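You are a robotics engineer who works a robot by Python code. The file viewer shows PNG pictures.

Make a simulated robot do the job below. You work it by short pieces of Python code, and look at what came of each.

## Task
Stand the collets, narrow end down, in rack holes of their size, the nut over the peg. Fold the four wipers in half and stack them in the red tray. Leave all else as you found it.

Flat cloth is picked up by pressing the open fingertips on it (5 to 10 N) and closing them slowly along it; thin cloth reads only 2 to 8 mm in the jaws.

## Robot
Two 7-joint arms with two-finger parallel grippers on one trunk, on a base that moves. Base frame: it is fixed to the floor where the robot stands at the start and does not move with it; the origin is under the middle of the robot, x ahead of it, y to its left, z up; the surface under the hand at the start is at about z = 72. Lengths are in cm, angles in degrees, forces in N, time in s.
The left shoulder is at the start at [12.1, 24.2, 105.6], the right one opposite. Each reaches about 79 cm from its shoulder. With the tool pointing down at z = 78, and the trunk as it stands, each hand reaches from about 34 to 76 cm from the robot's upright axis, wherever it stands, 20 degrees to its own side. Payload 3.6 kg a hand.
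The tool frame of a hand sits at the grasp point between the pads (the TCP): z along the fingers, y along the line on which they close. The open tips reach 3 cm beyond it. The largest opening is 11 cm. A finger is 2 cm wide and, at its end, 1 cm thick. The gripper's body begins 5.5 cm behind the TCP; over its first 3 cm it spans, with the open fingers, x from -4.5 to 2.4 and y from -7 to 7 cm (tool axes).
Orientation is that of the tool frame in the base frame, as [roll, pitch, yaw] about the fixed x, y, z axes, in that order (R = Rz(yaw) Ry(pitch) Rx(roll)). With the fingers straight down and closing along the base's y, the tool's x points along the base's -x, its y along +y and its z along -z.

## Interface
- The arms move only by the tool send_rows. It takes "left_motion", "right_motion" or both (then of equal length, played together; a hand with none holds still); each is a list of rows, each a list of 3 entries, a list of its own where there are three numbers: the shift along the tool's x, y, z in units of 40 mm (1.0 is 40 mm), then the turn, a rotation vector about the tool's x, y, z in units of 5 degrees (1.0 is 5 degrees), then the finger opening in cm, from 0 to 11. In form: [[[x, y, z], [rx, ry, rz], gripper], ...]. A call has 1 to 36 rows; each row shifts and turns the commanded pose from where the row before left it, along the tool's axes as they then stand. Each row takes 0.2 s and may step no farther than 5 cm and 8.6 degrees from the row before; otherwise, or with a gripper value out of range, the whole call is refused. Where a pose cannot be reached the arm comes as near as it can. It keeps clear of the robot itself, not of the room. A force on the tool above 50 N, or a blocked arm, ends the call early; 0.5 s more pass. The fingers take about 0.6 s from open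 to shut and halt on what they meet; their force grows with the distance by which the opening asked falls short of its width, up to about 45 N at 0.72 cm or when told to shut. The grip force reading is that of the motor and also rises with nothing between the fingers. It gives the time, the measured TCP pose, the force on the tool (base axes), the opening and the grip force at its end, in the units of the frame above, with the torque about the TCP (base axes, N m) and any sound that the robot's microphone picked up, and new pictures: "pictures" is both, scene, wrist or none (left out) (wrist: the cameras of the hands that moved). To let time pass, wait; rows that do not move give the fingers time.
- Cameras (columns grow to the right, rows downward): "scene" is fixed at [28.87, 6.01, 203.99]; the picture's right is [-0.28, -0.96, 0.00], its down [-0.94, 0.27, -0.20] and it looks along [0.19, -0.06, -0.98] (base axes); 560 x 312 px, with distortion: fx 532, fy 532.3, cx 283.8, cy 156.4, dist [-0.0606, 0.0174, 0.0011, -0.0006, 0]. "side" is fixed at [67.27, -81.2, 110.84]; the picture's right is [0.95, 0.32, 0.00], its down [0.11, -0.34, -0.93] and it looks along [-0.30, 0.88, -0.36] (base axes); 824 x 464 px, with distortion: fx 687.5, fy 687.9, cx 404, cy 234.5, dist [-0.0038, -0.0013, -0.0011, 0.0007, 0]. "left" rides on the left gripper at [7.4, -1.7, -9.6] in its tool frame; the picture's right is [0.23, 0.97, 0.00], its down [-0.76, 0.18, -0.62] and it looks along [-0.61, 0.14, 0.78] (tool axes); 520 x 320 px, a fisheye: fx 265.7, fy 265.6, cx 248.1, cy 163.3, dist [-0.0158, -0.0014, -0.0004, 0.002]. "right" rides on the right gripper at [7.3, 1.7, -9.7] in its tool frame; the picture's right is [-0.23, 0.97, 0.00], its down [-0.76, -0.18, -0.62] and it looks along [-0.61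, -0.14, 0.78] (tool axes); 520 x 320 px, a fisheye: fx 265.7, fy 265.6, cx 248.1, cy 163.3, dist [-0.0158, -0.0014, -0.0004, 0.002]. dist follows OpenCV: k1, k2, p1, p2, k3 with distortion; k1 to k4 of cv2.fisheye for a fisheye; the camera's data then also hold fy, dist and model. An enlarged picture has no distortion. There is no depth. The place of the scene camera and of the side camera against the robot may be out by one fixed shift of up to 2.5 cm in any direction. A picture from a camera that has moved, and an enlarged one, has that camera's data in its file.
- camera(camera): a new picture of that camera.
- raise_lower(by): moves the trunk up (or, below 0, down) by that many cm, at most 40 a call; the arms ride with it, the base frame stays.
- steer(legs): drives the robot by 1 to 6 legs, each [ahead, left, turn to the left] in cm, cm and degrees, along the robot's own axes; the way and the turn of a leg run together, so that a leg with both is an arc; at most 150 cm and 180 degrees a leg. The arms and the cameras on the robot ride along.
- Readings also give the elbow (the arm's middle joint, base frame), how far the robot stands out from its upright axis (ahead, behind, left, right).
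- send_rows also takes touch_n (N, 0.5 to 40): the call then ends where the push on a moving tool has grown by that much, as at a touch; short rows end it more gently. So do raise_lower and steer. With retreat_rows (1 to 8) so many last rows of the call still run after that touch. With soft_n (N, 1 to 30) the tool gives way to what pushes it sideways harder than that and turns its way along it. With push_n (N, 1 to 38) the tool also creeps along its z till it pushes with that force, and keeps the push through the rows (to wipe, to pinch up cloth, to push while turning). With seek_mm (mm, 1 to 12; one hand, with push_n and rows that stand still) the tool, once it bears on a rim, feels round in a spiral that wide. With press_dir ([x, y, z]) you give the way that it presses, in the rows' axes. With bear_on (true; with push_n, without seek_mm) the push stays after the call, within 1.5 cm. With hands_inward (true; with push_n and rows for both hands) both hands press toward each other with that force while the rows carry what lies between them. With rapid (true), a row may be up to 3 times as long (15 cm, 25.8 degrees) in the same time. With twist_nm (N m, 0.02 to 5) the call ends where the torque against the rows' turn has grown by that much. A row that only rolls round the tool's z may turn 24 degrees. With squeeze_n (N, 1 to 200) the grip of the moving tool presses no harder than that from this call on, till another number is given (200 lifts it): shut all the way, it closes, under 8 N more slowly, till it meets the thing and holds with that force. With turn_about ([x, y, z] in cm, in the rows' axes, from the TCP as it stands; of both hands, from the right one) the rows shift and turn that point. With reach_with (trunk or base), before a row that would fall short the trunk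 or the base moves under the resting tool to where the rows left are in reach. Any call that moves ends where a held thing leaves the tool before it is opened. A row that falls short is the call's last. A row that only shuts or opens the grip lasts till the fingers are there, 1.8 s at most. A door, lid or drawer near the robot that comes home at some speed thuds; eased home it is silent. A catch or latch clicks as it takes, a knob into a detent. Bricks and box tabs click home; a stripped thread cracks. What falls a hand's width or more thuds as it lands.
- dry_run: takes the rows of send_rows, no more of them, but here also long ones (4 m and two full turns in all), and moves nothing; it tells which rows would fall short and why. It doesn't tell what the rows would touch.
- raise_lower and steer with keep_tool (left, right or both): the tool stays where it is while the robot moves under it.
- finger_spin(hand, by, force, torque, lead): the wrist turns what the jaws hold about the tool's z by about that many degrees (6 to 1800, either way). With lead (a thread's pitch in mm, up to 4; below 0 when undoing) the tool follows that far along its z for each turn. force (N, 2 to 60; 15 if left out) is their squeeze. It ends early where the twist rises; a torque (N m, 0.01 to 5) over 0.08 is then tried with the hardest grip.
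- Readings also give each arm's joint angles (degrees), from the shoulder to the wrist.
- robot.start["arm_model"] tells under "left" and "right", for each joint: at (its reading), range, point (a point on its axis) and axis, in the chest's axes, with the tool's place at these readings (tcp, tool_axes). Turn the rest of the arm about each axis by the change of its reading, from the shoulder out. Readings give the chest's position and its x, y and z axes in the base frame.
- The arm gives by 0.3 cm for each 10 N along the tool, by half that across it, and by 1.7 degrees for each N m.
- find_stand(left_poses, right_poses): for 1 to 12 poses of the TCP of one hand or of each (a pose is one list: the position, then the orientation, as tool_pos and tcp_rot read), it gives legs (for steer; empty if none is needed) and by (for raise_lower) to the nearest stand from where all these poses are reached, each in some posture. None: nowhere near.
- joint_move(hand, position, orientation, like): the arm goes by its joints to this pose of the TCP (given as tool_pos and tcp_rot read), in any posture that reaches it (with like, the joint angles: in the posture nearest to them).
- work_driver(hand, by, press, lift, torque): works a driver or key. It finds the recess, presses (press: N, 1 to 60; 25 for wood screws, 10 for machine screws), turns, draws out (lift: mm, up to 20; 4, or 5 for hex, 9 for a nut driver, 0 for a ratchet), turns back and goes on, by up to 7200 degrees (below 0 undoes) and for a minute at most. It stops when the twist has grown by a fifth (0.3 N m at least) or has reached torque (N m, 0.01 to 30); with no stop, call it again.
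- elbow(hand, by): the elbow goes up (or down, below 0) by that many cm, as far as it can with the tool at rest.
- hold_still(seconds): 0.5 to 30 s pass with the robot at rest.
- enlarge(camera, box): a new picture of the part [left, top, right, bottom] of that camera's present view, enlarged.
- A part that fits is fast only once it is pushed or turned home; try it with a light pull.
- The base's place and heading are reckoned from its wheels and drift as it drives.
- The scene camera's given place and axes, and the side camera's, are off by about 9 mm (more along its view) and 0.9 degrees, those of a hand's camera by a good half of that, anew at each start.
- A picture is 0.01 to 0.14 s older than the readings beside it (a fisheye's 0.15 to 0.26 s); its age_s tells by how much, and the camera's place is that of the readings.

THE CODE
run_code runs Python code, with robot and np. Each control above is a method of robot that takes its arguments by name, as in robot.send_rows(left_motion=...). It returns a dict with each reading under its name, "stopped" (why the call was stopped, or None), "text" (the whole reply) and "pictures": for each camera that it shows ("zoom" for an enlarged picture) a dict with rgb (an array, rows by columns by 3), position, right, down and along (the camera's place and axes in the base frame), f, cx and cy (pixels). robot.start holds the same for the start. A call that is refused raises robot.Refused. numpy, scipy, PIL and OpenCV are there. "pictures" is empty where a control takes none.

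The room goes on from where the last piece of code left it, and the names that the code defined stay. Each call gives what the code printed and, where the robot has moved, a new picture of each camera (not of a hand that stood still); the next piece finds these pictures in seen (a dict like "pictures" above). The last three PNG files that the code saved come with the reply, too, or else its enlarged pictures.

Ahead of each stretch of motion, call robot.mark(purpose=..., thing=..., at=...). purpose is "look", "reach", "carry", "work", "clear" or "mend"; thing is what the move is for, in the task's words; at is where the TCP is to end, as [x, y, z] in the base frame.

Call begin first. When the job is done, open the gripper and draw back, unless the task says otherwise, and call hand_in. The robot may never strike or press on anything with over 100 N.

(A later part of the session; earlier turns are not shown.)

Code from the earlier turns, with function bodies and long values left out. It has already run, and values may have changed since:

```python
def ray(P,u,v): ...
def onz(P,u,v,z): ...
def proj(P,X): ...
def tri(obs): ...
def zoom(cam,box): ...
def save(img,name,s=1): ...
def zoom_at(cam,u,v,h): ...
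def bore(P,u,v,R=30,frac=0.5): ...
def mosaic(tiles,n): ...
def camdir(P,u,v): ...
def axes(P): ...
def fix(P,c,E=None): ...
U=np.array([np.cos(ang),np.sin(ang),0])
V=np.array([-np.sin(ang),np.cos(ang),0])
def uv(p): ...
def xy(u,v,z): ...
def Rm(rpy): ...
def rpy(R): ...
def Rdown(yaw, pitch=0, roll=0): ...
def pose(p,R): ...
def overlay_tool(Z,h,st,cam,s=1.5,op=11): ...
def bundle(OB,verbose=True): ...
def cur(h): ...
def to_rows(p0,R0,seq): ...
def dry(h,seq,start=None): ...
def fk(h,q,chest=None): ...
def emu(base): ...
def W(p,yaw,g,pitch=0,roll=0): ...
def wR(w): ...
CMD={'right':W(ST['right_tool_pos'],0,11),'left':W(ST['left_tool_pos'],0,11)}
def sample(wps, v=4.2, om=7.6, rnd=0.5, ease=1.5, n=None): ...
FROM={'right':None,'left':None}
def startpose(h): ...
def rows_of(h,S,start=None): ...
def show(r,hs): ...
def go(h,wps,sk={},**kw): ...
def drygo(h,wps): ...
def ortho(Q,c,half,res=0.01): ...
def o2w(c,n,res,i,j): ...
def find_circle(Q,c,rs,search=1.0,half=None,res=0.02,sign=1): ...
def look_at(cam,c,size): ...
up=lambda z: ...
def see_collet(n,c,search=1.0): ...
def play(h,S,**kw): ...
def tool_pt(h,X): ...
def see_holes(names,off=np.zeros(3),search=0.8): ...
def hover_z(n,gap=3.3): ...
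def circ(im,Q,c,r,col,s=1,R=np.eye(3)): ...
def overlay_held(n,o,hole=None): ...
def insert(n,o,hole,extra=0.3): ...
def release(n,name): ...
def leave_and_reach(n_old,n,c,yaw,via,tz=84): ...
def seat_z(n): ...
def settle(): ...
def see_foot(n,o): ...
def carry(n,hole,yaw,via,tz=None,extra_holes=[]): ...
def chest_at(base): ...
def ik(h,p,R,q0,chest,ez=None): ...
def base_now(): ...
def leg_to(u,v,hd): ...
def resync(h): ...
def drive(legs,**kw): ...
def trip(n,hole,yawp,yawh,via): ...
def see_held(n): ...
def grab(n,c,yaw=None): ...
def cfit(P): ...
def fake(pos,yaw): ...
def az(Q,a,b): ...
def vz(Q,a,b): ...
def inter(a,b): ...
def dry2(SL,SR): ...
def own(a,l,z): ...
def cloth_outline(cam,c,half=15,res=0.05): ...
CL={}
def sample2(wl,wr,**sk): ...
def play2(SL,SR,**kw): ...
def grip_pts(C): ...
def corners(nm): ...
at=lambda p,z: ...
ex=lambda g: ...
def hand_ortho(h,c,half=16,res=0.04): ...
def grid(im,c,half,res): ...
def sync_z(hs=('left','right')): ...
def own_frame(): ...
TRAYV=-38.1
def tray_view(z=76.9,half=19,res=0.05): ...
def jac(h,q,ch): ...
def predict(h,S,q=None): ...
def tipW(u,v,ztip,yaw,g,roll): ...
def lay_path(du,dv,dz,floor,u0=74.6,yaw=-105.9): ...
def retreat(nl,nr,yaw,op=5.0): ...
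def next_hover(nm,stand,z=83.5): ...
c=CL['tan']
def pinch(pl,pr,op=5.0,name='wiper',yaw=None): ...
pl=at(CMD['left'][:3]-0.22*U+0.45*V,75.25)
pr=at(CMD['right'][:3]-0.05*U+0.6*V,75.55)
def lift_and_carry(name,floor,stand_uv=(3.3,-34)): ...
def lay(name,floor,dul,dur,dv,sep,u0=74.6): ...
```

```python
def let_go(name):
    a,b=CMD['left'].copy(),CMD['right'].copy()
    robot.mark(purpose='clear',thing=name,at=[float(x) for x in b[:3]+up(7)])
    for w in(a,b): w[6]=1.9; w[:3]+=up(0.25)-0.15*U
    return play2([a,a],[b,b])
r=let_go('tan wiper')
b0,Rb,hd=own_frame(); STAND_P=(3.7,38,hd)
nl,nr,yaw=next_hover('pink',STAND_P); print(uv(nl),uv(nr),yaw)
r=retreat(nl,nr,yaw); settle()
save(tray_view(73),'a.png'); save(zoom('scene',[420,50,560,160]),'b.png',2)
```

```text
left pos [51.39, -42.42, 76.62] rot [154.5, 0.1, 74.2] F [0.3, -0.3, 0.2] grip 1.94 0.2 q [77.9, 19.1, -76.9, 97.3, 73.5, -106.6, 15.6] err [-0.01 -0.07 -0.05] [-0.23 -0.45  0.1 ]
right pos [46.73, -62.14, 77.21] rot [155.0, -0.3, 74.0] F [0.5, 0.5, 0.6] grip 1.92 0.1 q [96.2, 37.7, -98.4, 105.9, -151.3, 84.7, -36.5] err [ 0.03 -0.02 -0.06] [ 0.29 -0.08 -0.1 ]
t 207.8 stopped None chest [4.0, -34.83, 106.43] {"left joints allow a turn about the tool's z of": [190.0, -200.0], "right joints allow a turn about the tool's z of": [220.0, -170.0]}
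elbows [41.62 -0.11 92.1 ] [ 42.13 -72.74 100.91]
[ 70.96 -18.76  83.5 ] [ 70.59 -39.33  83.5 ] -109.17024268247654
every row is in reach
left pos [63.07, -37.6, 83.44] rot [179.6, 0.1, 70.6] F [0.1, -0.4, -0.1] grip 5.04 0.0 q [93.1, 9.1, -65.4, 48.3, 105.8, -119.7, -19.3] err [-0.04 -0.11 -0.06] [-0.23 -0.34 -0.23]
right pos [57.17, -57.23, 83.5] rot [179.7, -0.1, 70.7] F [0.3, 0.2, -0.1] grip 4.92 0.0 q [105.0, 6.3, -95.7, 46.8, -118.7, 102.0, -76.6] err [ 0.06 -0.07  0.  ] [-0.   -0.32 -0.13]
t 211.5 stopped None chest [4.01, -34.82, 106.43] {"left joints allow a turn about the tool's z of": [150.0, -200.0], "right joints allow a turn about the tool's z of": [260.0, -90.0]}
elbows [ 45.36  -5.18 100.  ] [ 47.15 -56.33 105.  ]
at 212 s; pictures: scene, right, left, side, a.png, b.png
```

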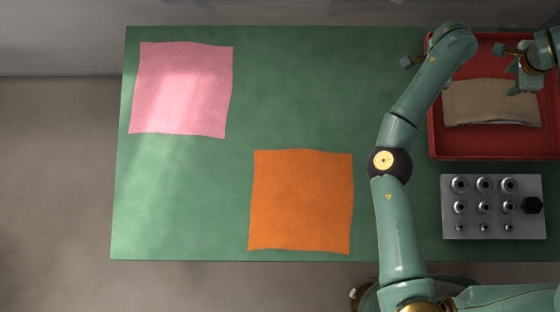

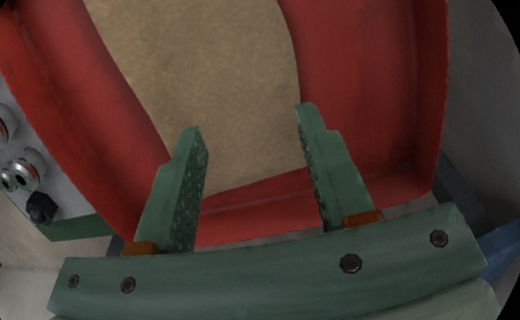

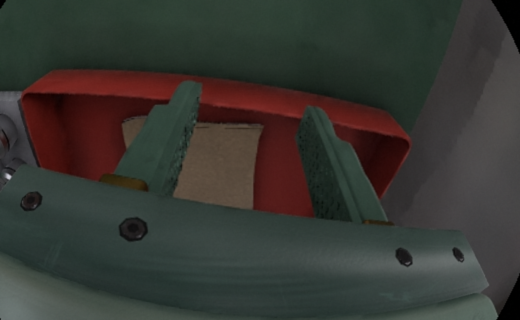

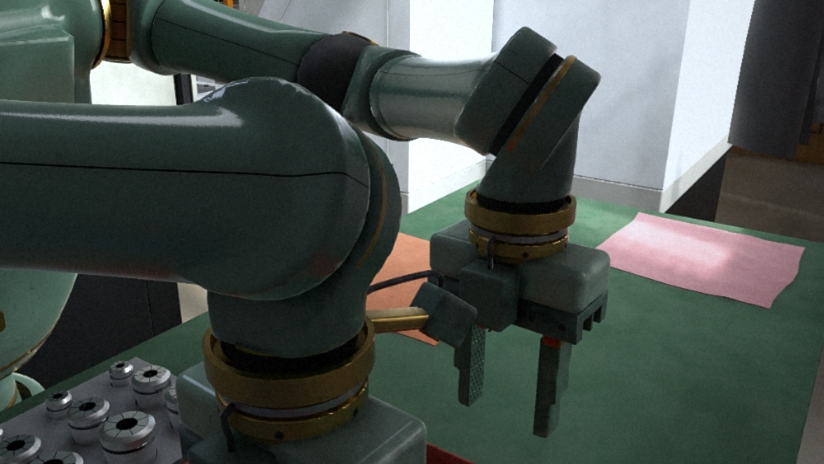

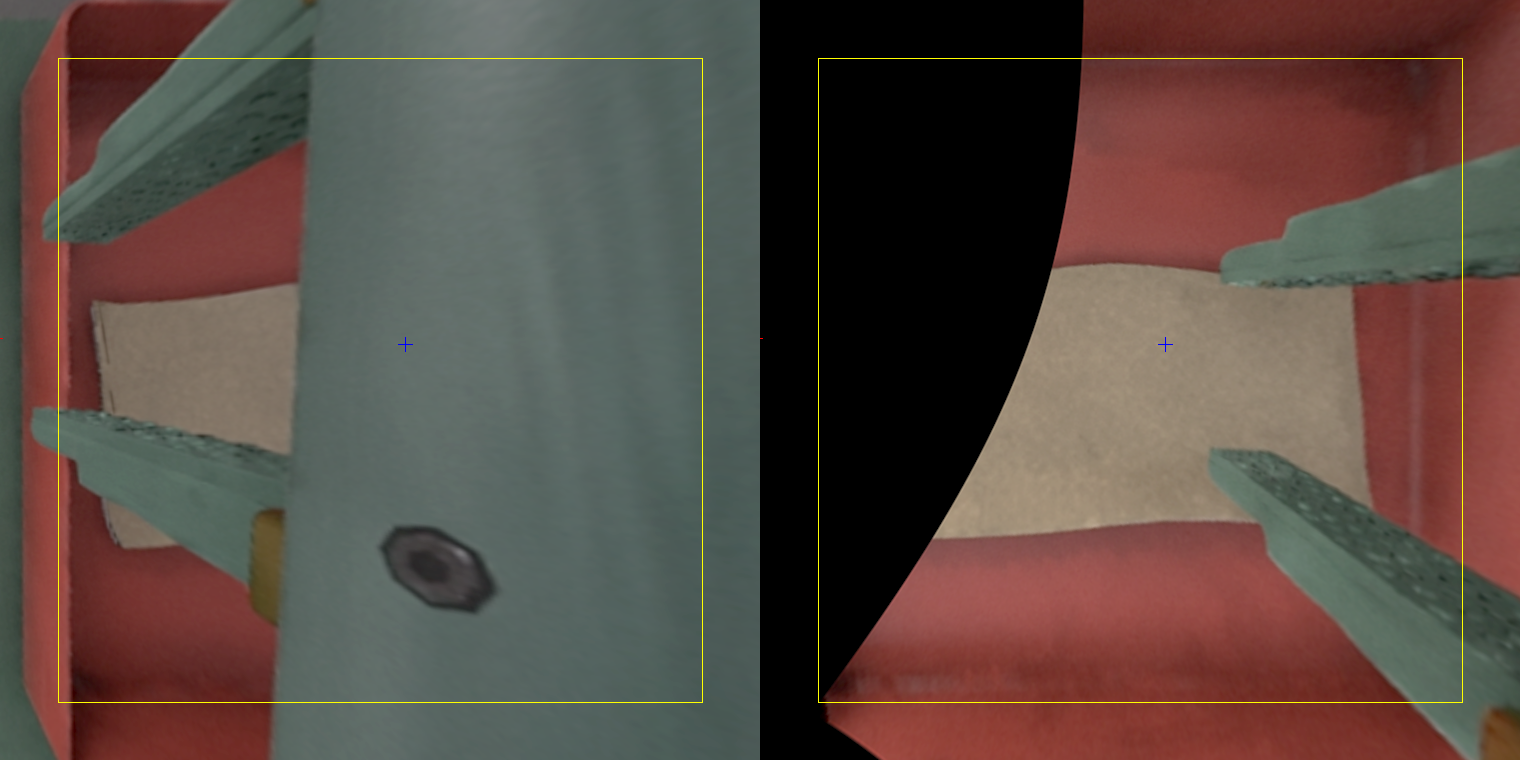

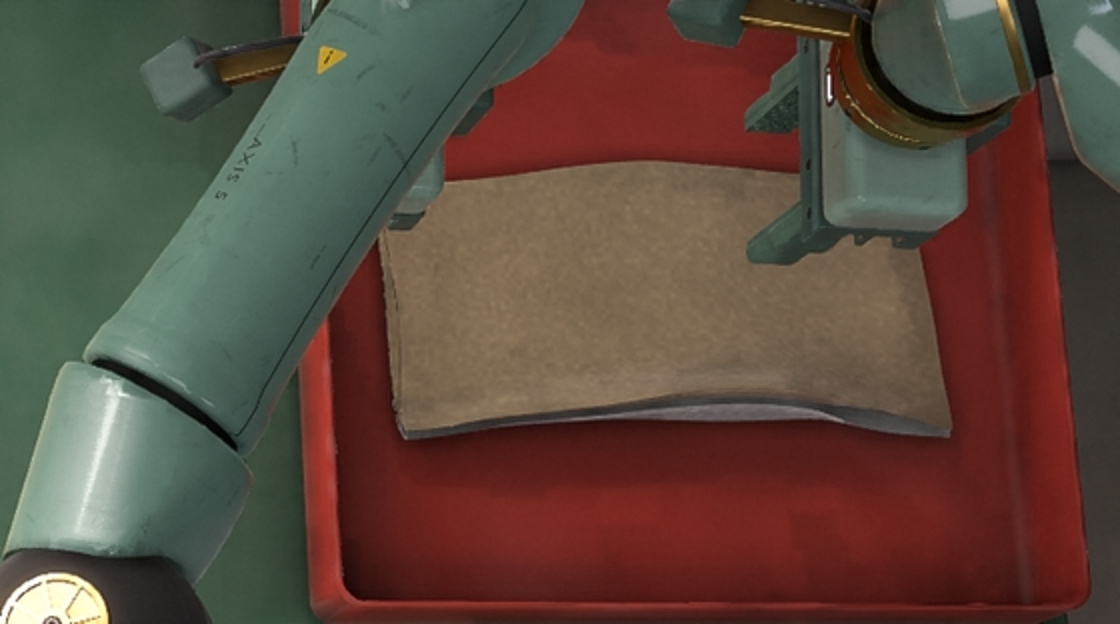

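```python
robot.mark(purpose='reach',thing='pink wiper',at=[float(x) for x in at(grip_pts(corners('pink'))[1],75.2)])
b0,Rb,hd=own_frame(); lg=leg_to(3.6,37.8,hd); print(lg)
r=drive([lg]); settle()
c=CL['pink']
save(np.hstack([grid(hand_ortho(h,c),c,16,0.04) for h in('left','right')]),'a.png'); print(uv(cur('left')[0]),uv(cur('right')[0]))
```

```text
[1.9746251635480054, 70.39057742462718, 0.0]
left pos [83.42, 28.33, 83.44] rot [179.6, 0.1, 69.7] F [0.1, -0.3, 0.1] grip 5.04 0.0 q [93.1, 9.1, -65.4, 48.3, 105.9, -119.7, -19.3] err [0. 0. 0.] [-0.23 -0.34 -0.  ]
right pos [77.17, 8.81, 83.55] rot [179.6, -0.1, 69.8] F [0.3, 0.3, 0.0] grip 4.92 0.0 q [105.0, 6.3, -95.7, 46.9, -118.7, 102.0, -76.5] err [0. 0. 0.] [-0.04 -0.41 -0.  ]
t 216.1 stopped None chest [24.42, 32.08, 106.43] {}
[14.83, 34.31, -15.5] [74.0, 30.0, 34.0, 32.0]
[72.5  50.04 83.45] [71.81 29.54 83.55]
at 217 s; pictures: scene, right, left, side, a.png
```

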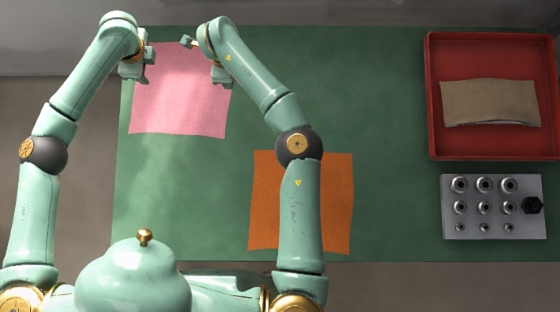

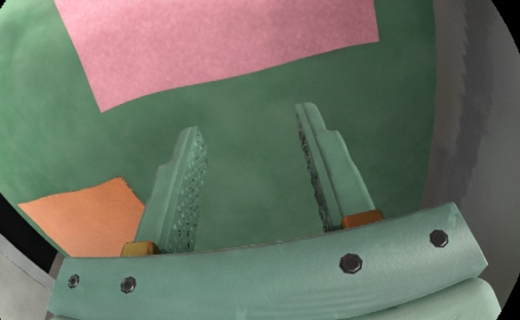

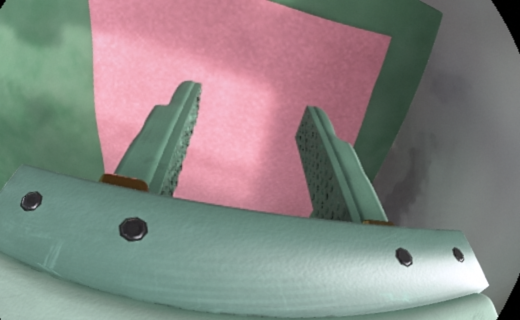

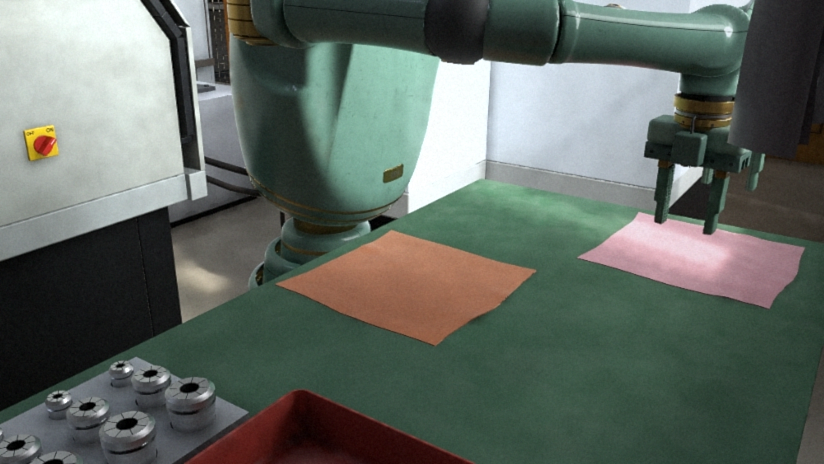

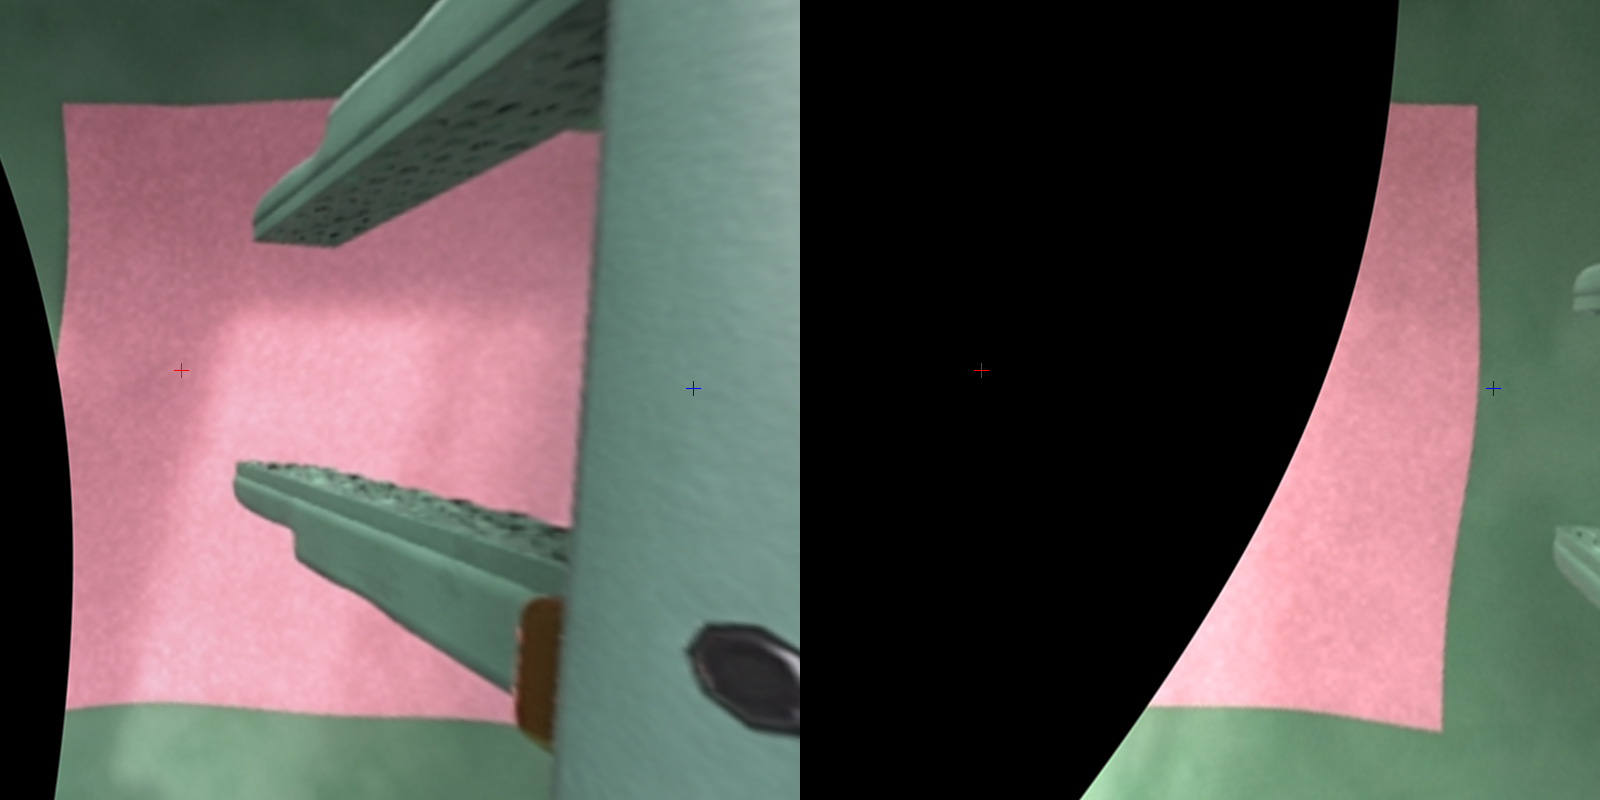

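```python
pl=at(CMD['left'][:3]-1.5*U+3.5*V,75.15); pr=at(CMD['right'][:3]-1.1*U+3.36*V,75.55)
r=pinch(pl,pr,name='pink wiper',yaw=-109.15)
save(zoom('side',[570,170,824,320]),'b.png',1.5)
save(np.hstack([grid(hand_ortho(h,c),c,16,0.04) for h in('left','right')]),'a.png')
```

```text
left pos [83.0, 32.06, 75.1] rot [179.7, 0.1, 70.6] F [0.2, -0.4, 0.1] grip 5.04 0.2 q [83.6, 14.7, -65.6, 53.1, 97.3, -110.0, -24.8] err [ 0.06 -0.05 -0.05] [-0.19 -0.25 -0.25]
right pos [77.1, 12.31, 75.55] rot [179.6, 0.0, 70.8] F [0.6, 0.2, -0.1] grip 4.92 0.1 q [96.5, -0.5, -96.3, 39.4, -119.8, 93.6, -73.7] err [ 0.07 -0.03  0.  ] [-0.13 -0.38 -0.05]
t 218.2 stopped None chest [24.42, 32.04, 106.45] {"left joints allow a turn about the tool's z of": [140.0, -200.0], "right joints allow a turn about the tool's z of": [250.0, -100.0]}
elbows [45.33 67.21 95.21] [ 47.33  16.69 100.39]
left pos [83.0, 32.0, 74.82] rot [179.8, 0.0, 70.5] F [3.0, 0.6, 7.7] grip 5.0 0.0 q [83.5, 14.1, -65.6, 51.9, 96.7, -109.4, -25.8] err [ 0.06 -0.11 -0.33] [-0.07 -0.19 -0.35]
right pos [77.1, 12.28, 75.28] rot [179.5, 0.1, 70.8] F [-1.0, -0.6, 9.9] grip 4.92 0.1 q [96.1, -1.0, -96.3, 38.4, -119.8, 93.3, -74.1] err [ 0.07 -0.06 -0.27] [-0.26 -0.44 -0.05]
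t 219.4 stopped None chest [24.28, 32.07, 106.46] {'left_mean force': [1.22, 0.48, 5.34], 'right_mean force': [0.42, -0.42, 5.61], "left joints allow a turn about the tool's z of": [140.0, -200.0], "right joints allow a turn about the tool's z of": [250.0, -100.0]}
elbows [45.4  66.9  95.11] [ 47.28  16.91 100.21]
[0.19, 0.13, -0.07] [-0.14, 0.09, -0.03]
left pos [82.85, 31.84, 74.83] rot [179.5, 0.4, 70.6] F [-2.2, -1.8, 7.8] grip 0.78 16.3 q [83.2, 14.4, -65.4, 52.7, 96.7, -109.2, -25.3] err [-0.09 -0.27 -0.32] [-0.54 -0.34 -0.25]
right pos [77.03, 12.35, 75.27] rot [179.4, 0.0, 70.9] F [-0.4, -0.4, 8.2] grip 0.21 45.1 q [96.1, -0.9, -96.4, 38.6, -119.7, 93.1, -74.0] err [-0.    0.01 -0.28] [-0.2  -0.57  0.05]
t 226.8 stopped None chest [24.25, 32.04, 106.45] {'left_mean force': [-2.88, -0.85, 7.95], 'right_mean force': [-0.23, -0.12, 8.07], "left joints allow a turn about the tool's z of": [140.0, -200.0], "right joints allow a turn about the tool's z of": [250.0, -100.0]}
elbows [45.24 67.06 94.98] [ 47.28  16.91 100.21]
at 227 s; pictures: scene, right, left, side, b.png, a.png
```

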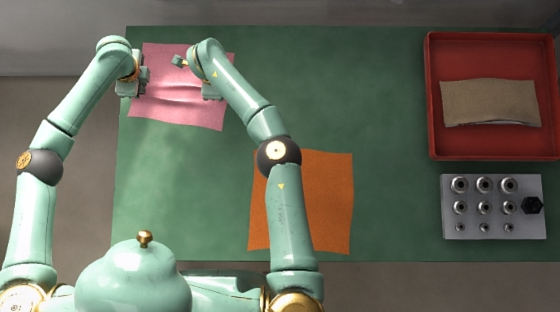

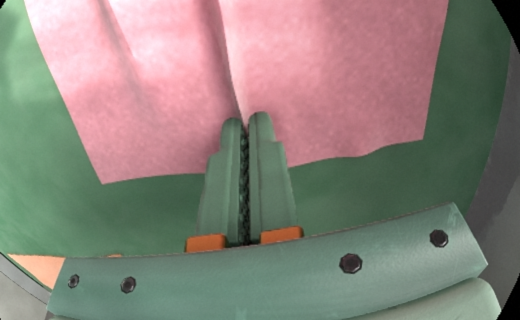

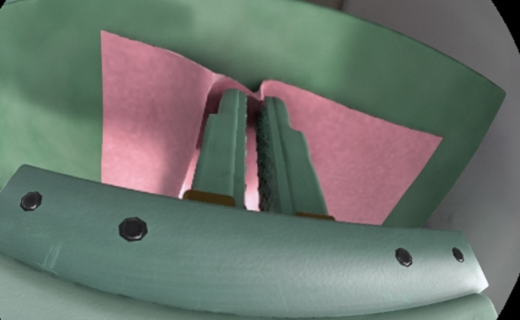

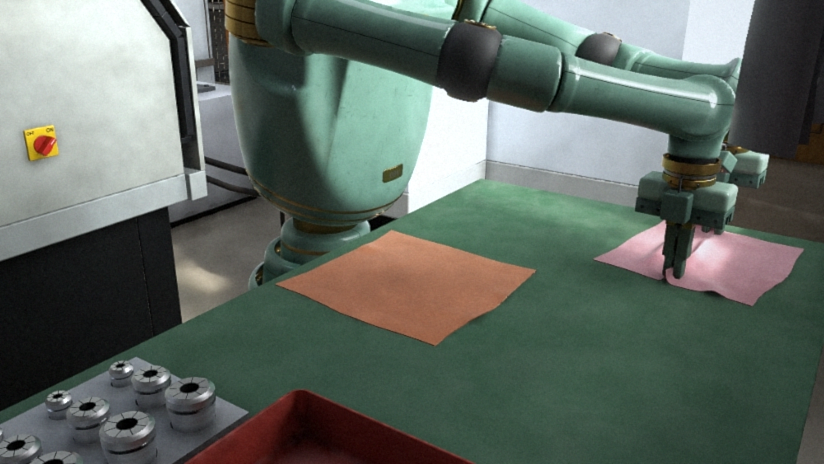

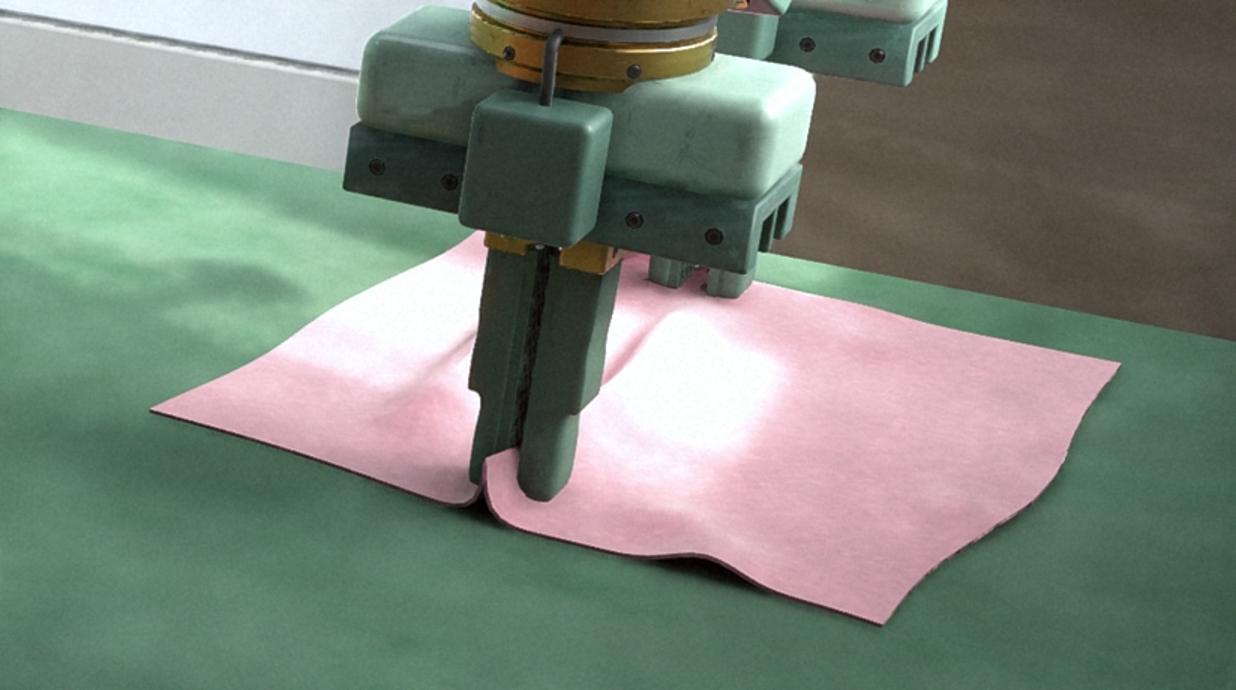

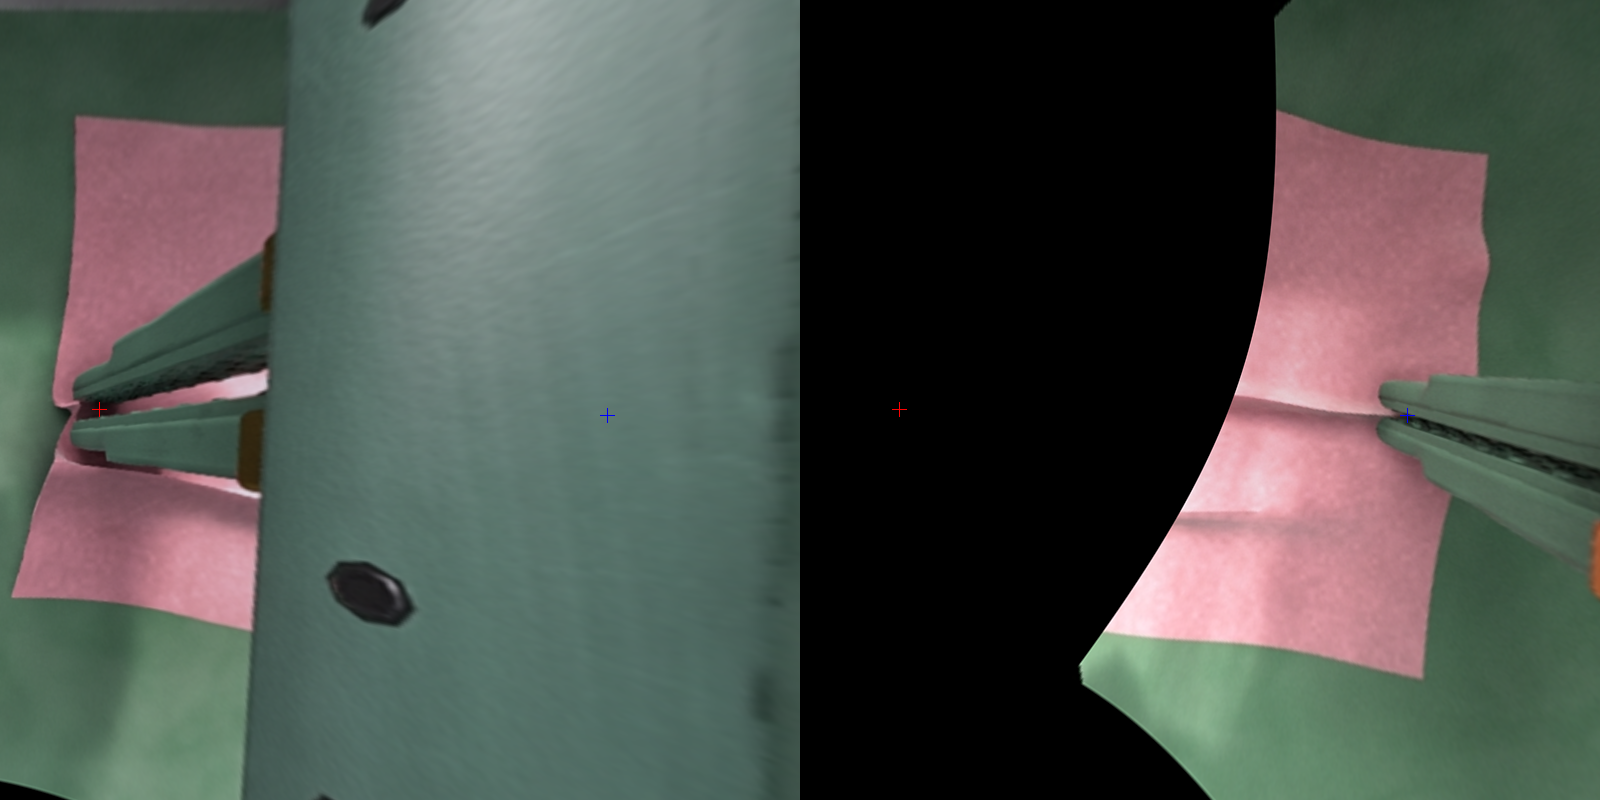

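```python
save((255*(zoom('left',[170,40,330,150])['rgb']/255.)**0.8),'a.png',1.8)
save(zoom('scene',[110,35,250,145]),'b.png',2)
save(zoom('side',[660,200,760,260]),'c.png',1.5)
```

```text
at 227 s; pictures: a.png, b.png, c.png
```

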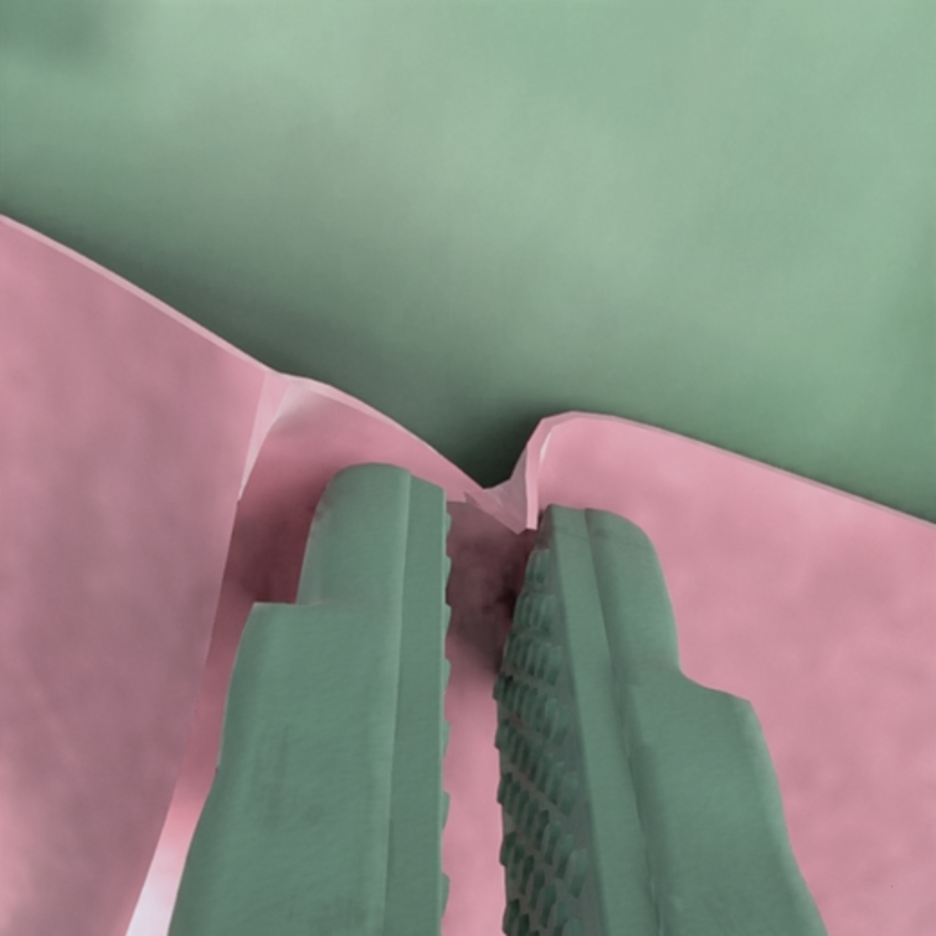

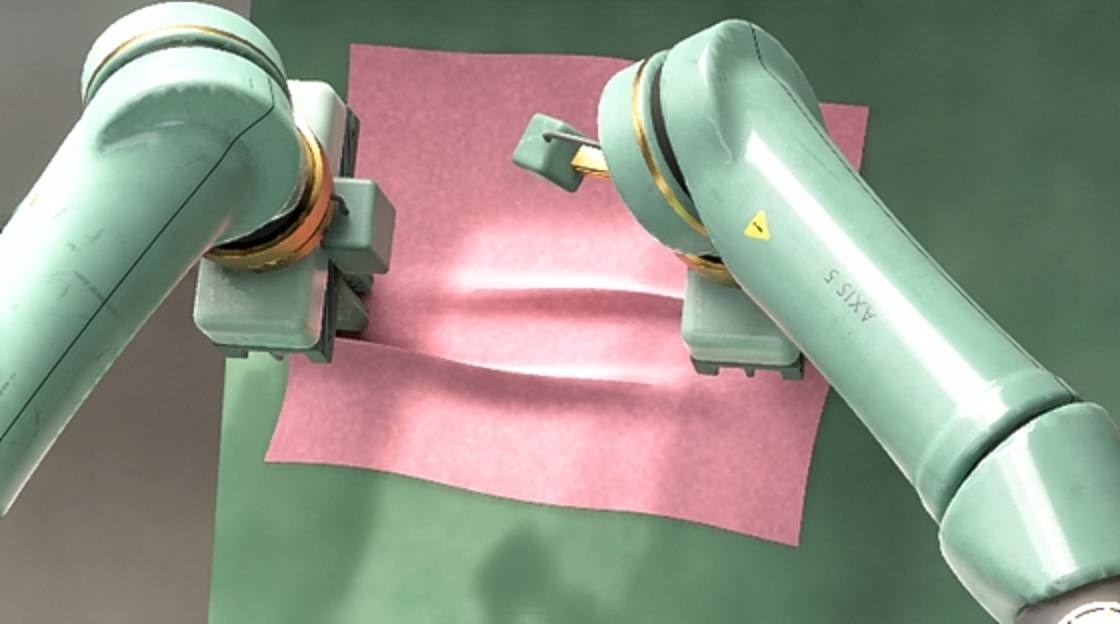

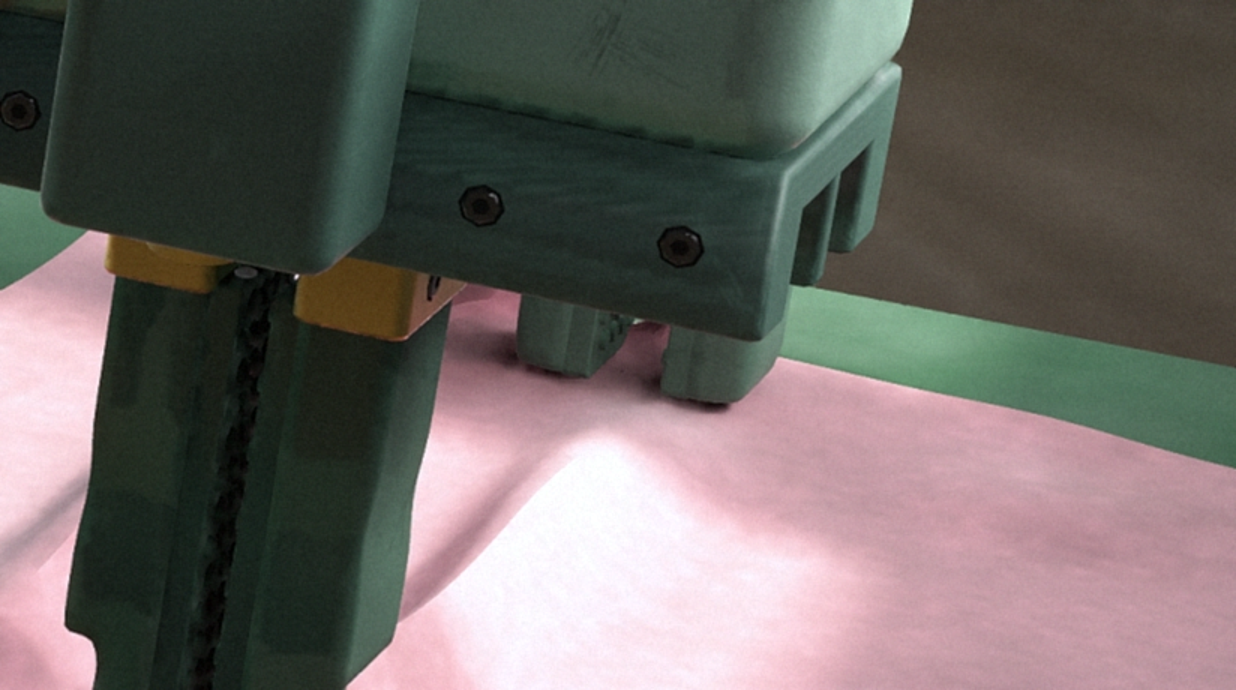

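```python
w=CMD['left'].copy()
robot.mark(purpose='mend',thing='pink wiper',at=[float(a) for a in w[:3]+up(3.5)])
r=play('left',np.array([W(w[:3]+up(0.45),w[3],0.8),W(w[:3]+up(0.7),w[3],2.2),W(w[:3]+up(2.2),w[3],2.6),W(w[:3]+up(3.7),w[3],2.6)])); settle()
save((255*(zoom('left',[80,0,400,170])['rgb']/255.)**0.8),'b.png',1.8)
save(np.hstack([grid(hand_ortho(h,c),c,16,0.04) for h in('left','right')]),'a.png')
save(zoom('side',[570,170,824,320]),'c.png',1.5)
```

```text
left pos [83.0, 32.08, 78.07] rot [179.6, 0.2, 70.7] F [0.2, -0.4, 0.3] grip 2.58 0.0 q [85.8, 15.7, -64.8, 55.7, 100.8, -114.7, -21.1] err [ 0.06 -0.03 -0.26] [-0.32 -0.31 -0.15]
t 228.6 stopped None chest [24.32, 32.05, 106.44] {"left joints allow a turn about the tool's z of": [150.0, -200.0]}
at 229 s; pictures: scene, left, side, b.png, a.png, c.png
```

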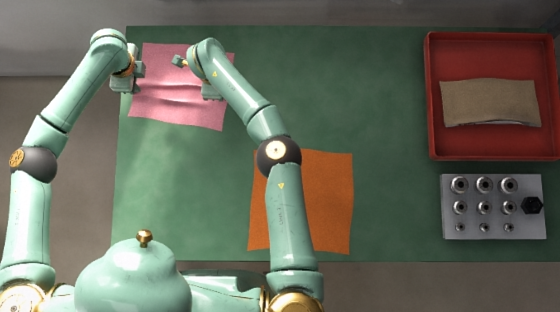

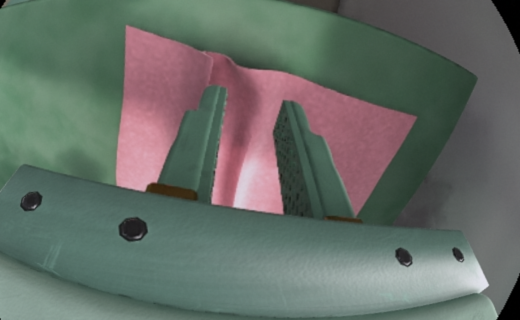

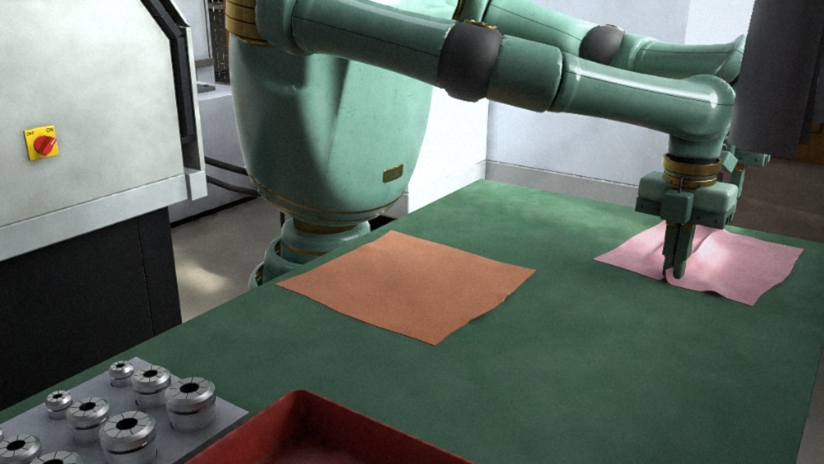

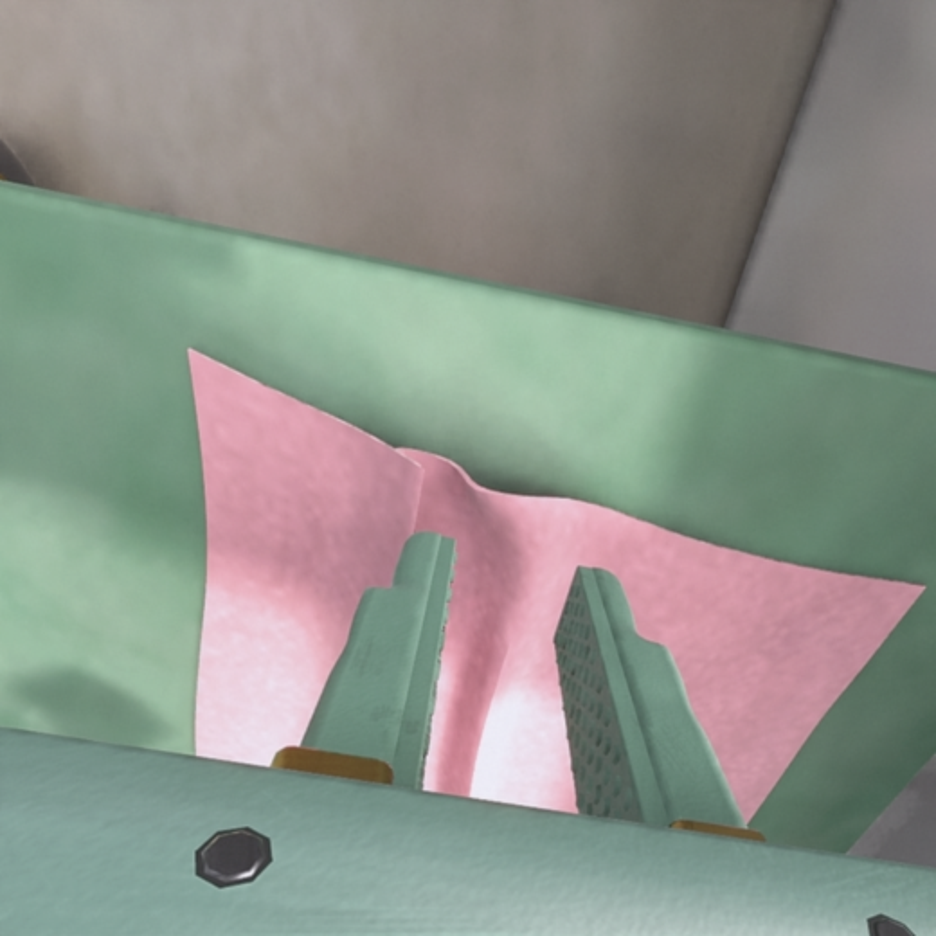

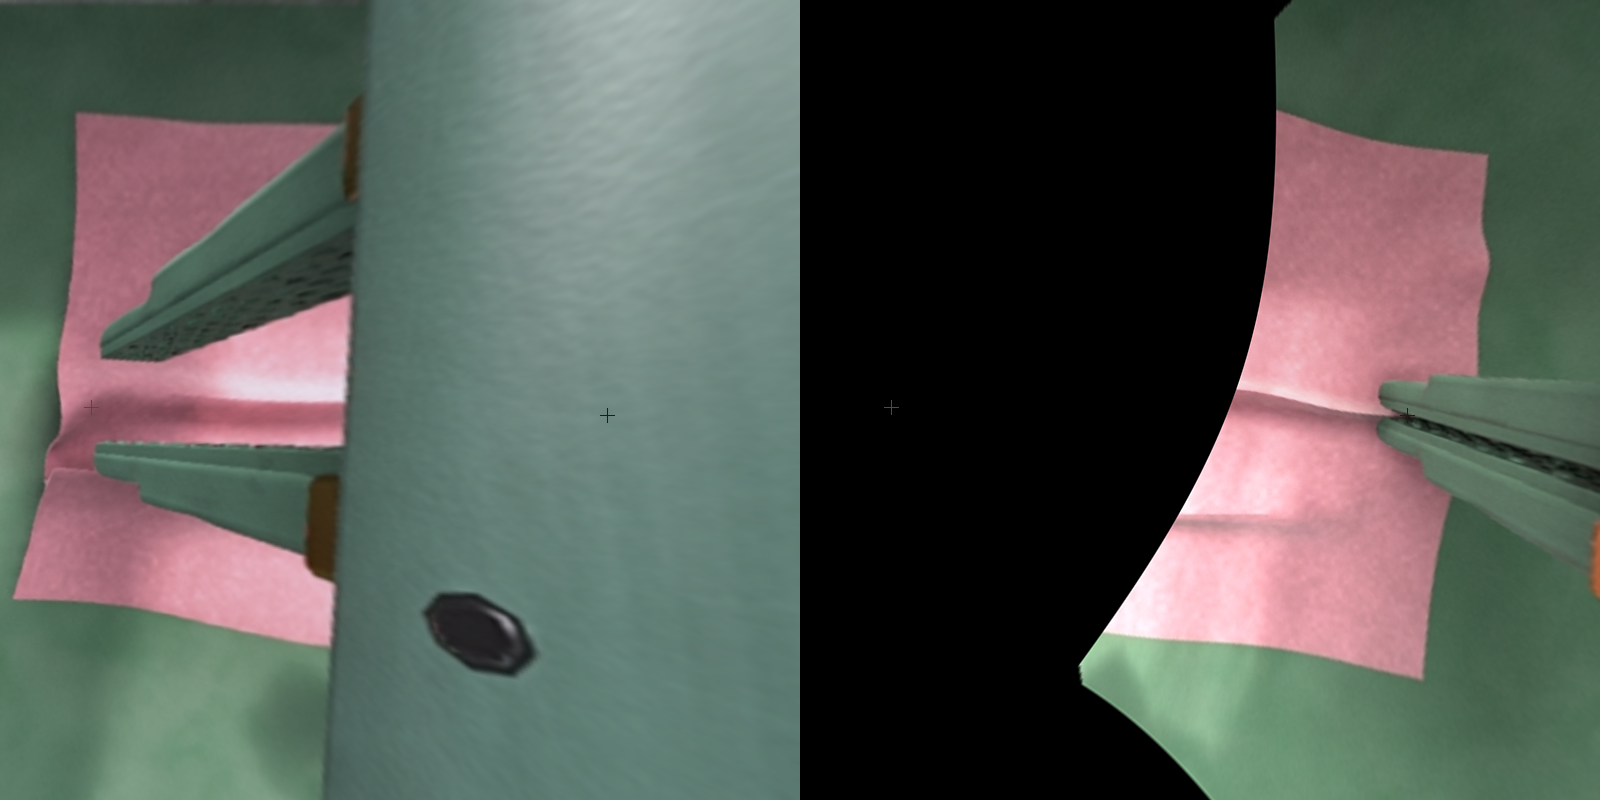

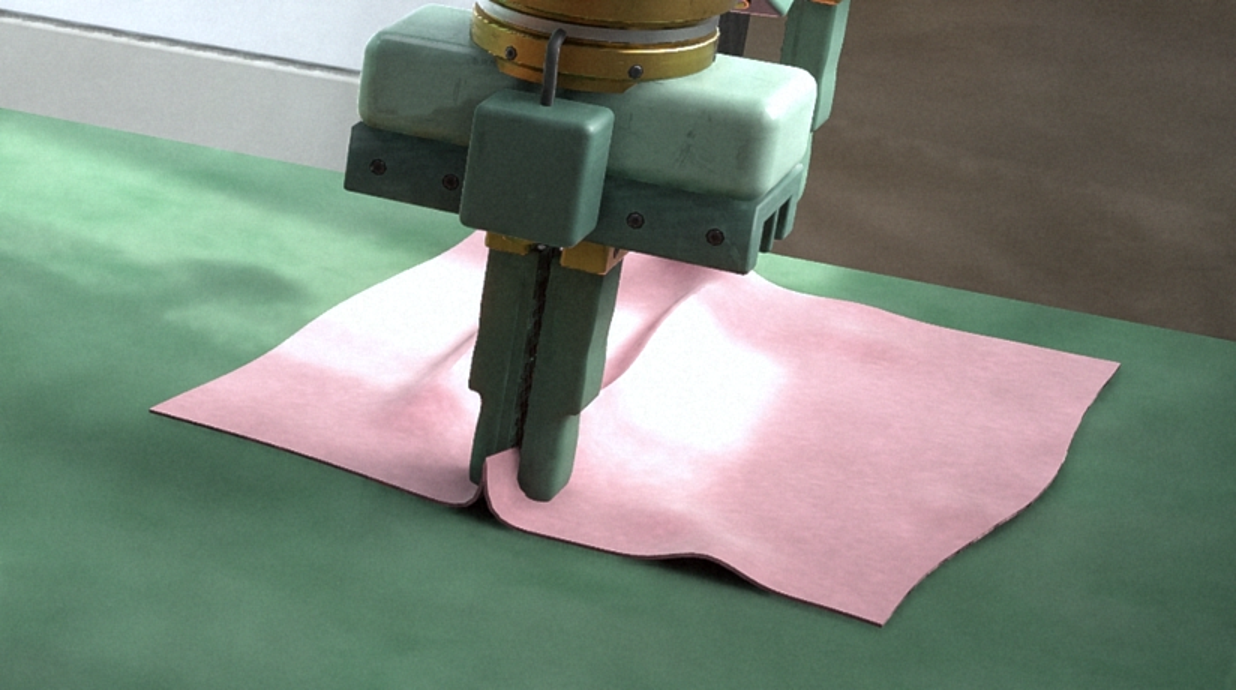

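```python
w=CMD['left'].copy(); pl=at(w[:3]+0.3*U-0.45*V,75.25)
r=play('left',sample([w,W(pl+up(1.3),w[3],3.7,0,0.7),W(pl,w[3],3.7,0,0.7)],v=1.5))
r=play('left',np.array([CMD['left']]*5),push_n=8)
def bear(r,h):
    F=np.array(r[h+'_wrist_force']); M=np.array(r[h+'_moment'])*100
    return uv(np.array([(-3*F[0]-M[1])/F[2],(M[0]-3*F[1])/F[2],0]))[:2]
print(bear(r,'left'))
save((255*(zoom('left',[120,20,380,170])['rgb']/255.)**0.8),'b.png',1.8)
save(np.hstack([grid(hand_ortho(h,c),c,16,0.04) for h in('left','right')]),'a.png')
```

```text
left pos [83.14, 31.53, 74.95] rot [-179.8, 0.2, 70.7] F [0.3, 0.1, 1.4] grip 3.69 0.0 q [83.9, 12.8, -64.9, 49.8, 96.6, -109.8, -26.2] err [ 0.04 -0.06 -0.3 ] [-0.35 -0.41 -0.15]
t 230.2 stopped None chest [24.31, 32.05, 106.44] {"left joints allow a turn about the tool's z of": [140.0, -200.0]}
left pos [83.13, 31.53, 74.9] rot [-179.7, 0.1, 70.7] F [0.6, 0.0, 7.4] grip 3.67 0.1 q [83.9, 12.5, -64.9, 49.1, 96.5, -109.8, -26.5] err [ 0.03 -0.06 -0.35] [-0.23 -0.34 -0.15]
t 231.5 stopped None chest [24.26, 32.06, 106.45] {'left_mean force': [0.37, 0.22, 6.5], 'right_mean force': [-1.0, -0.72, 8.82], "left joints allow a turn about the tool's z of": [140.0, -200.0]}
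[-3.13  1.22]
at 232 s; pictures: scene, left, side, b.png, a.png
```

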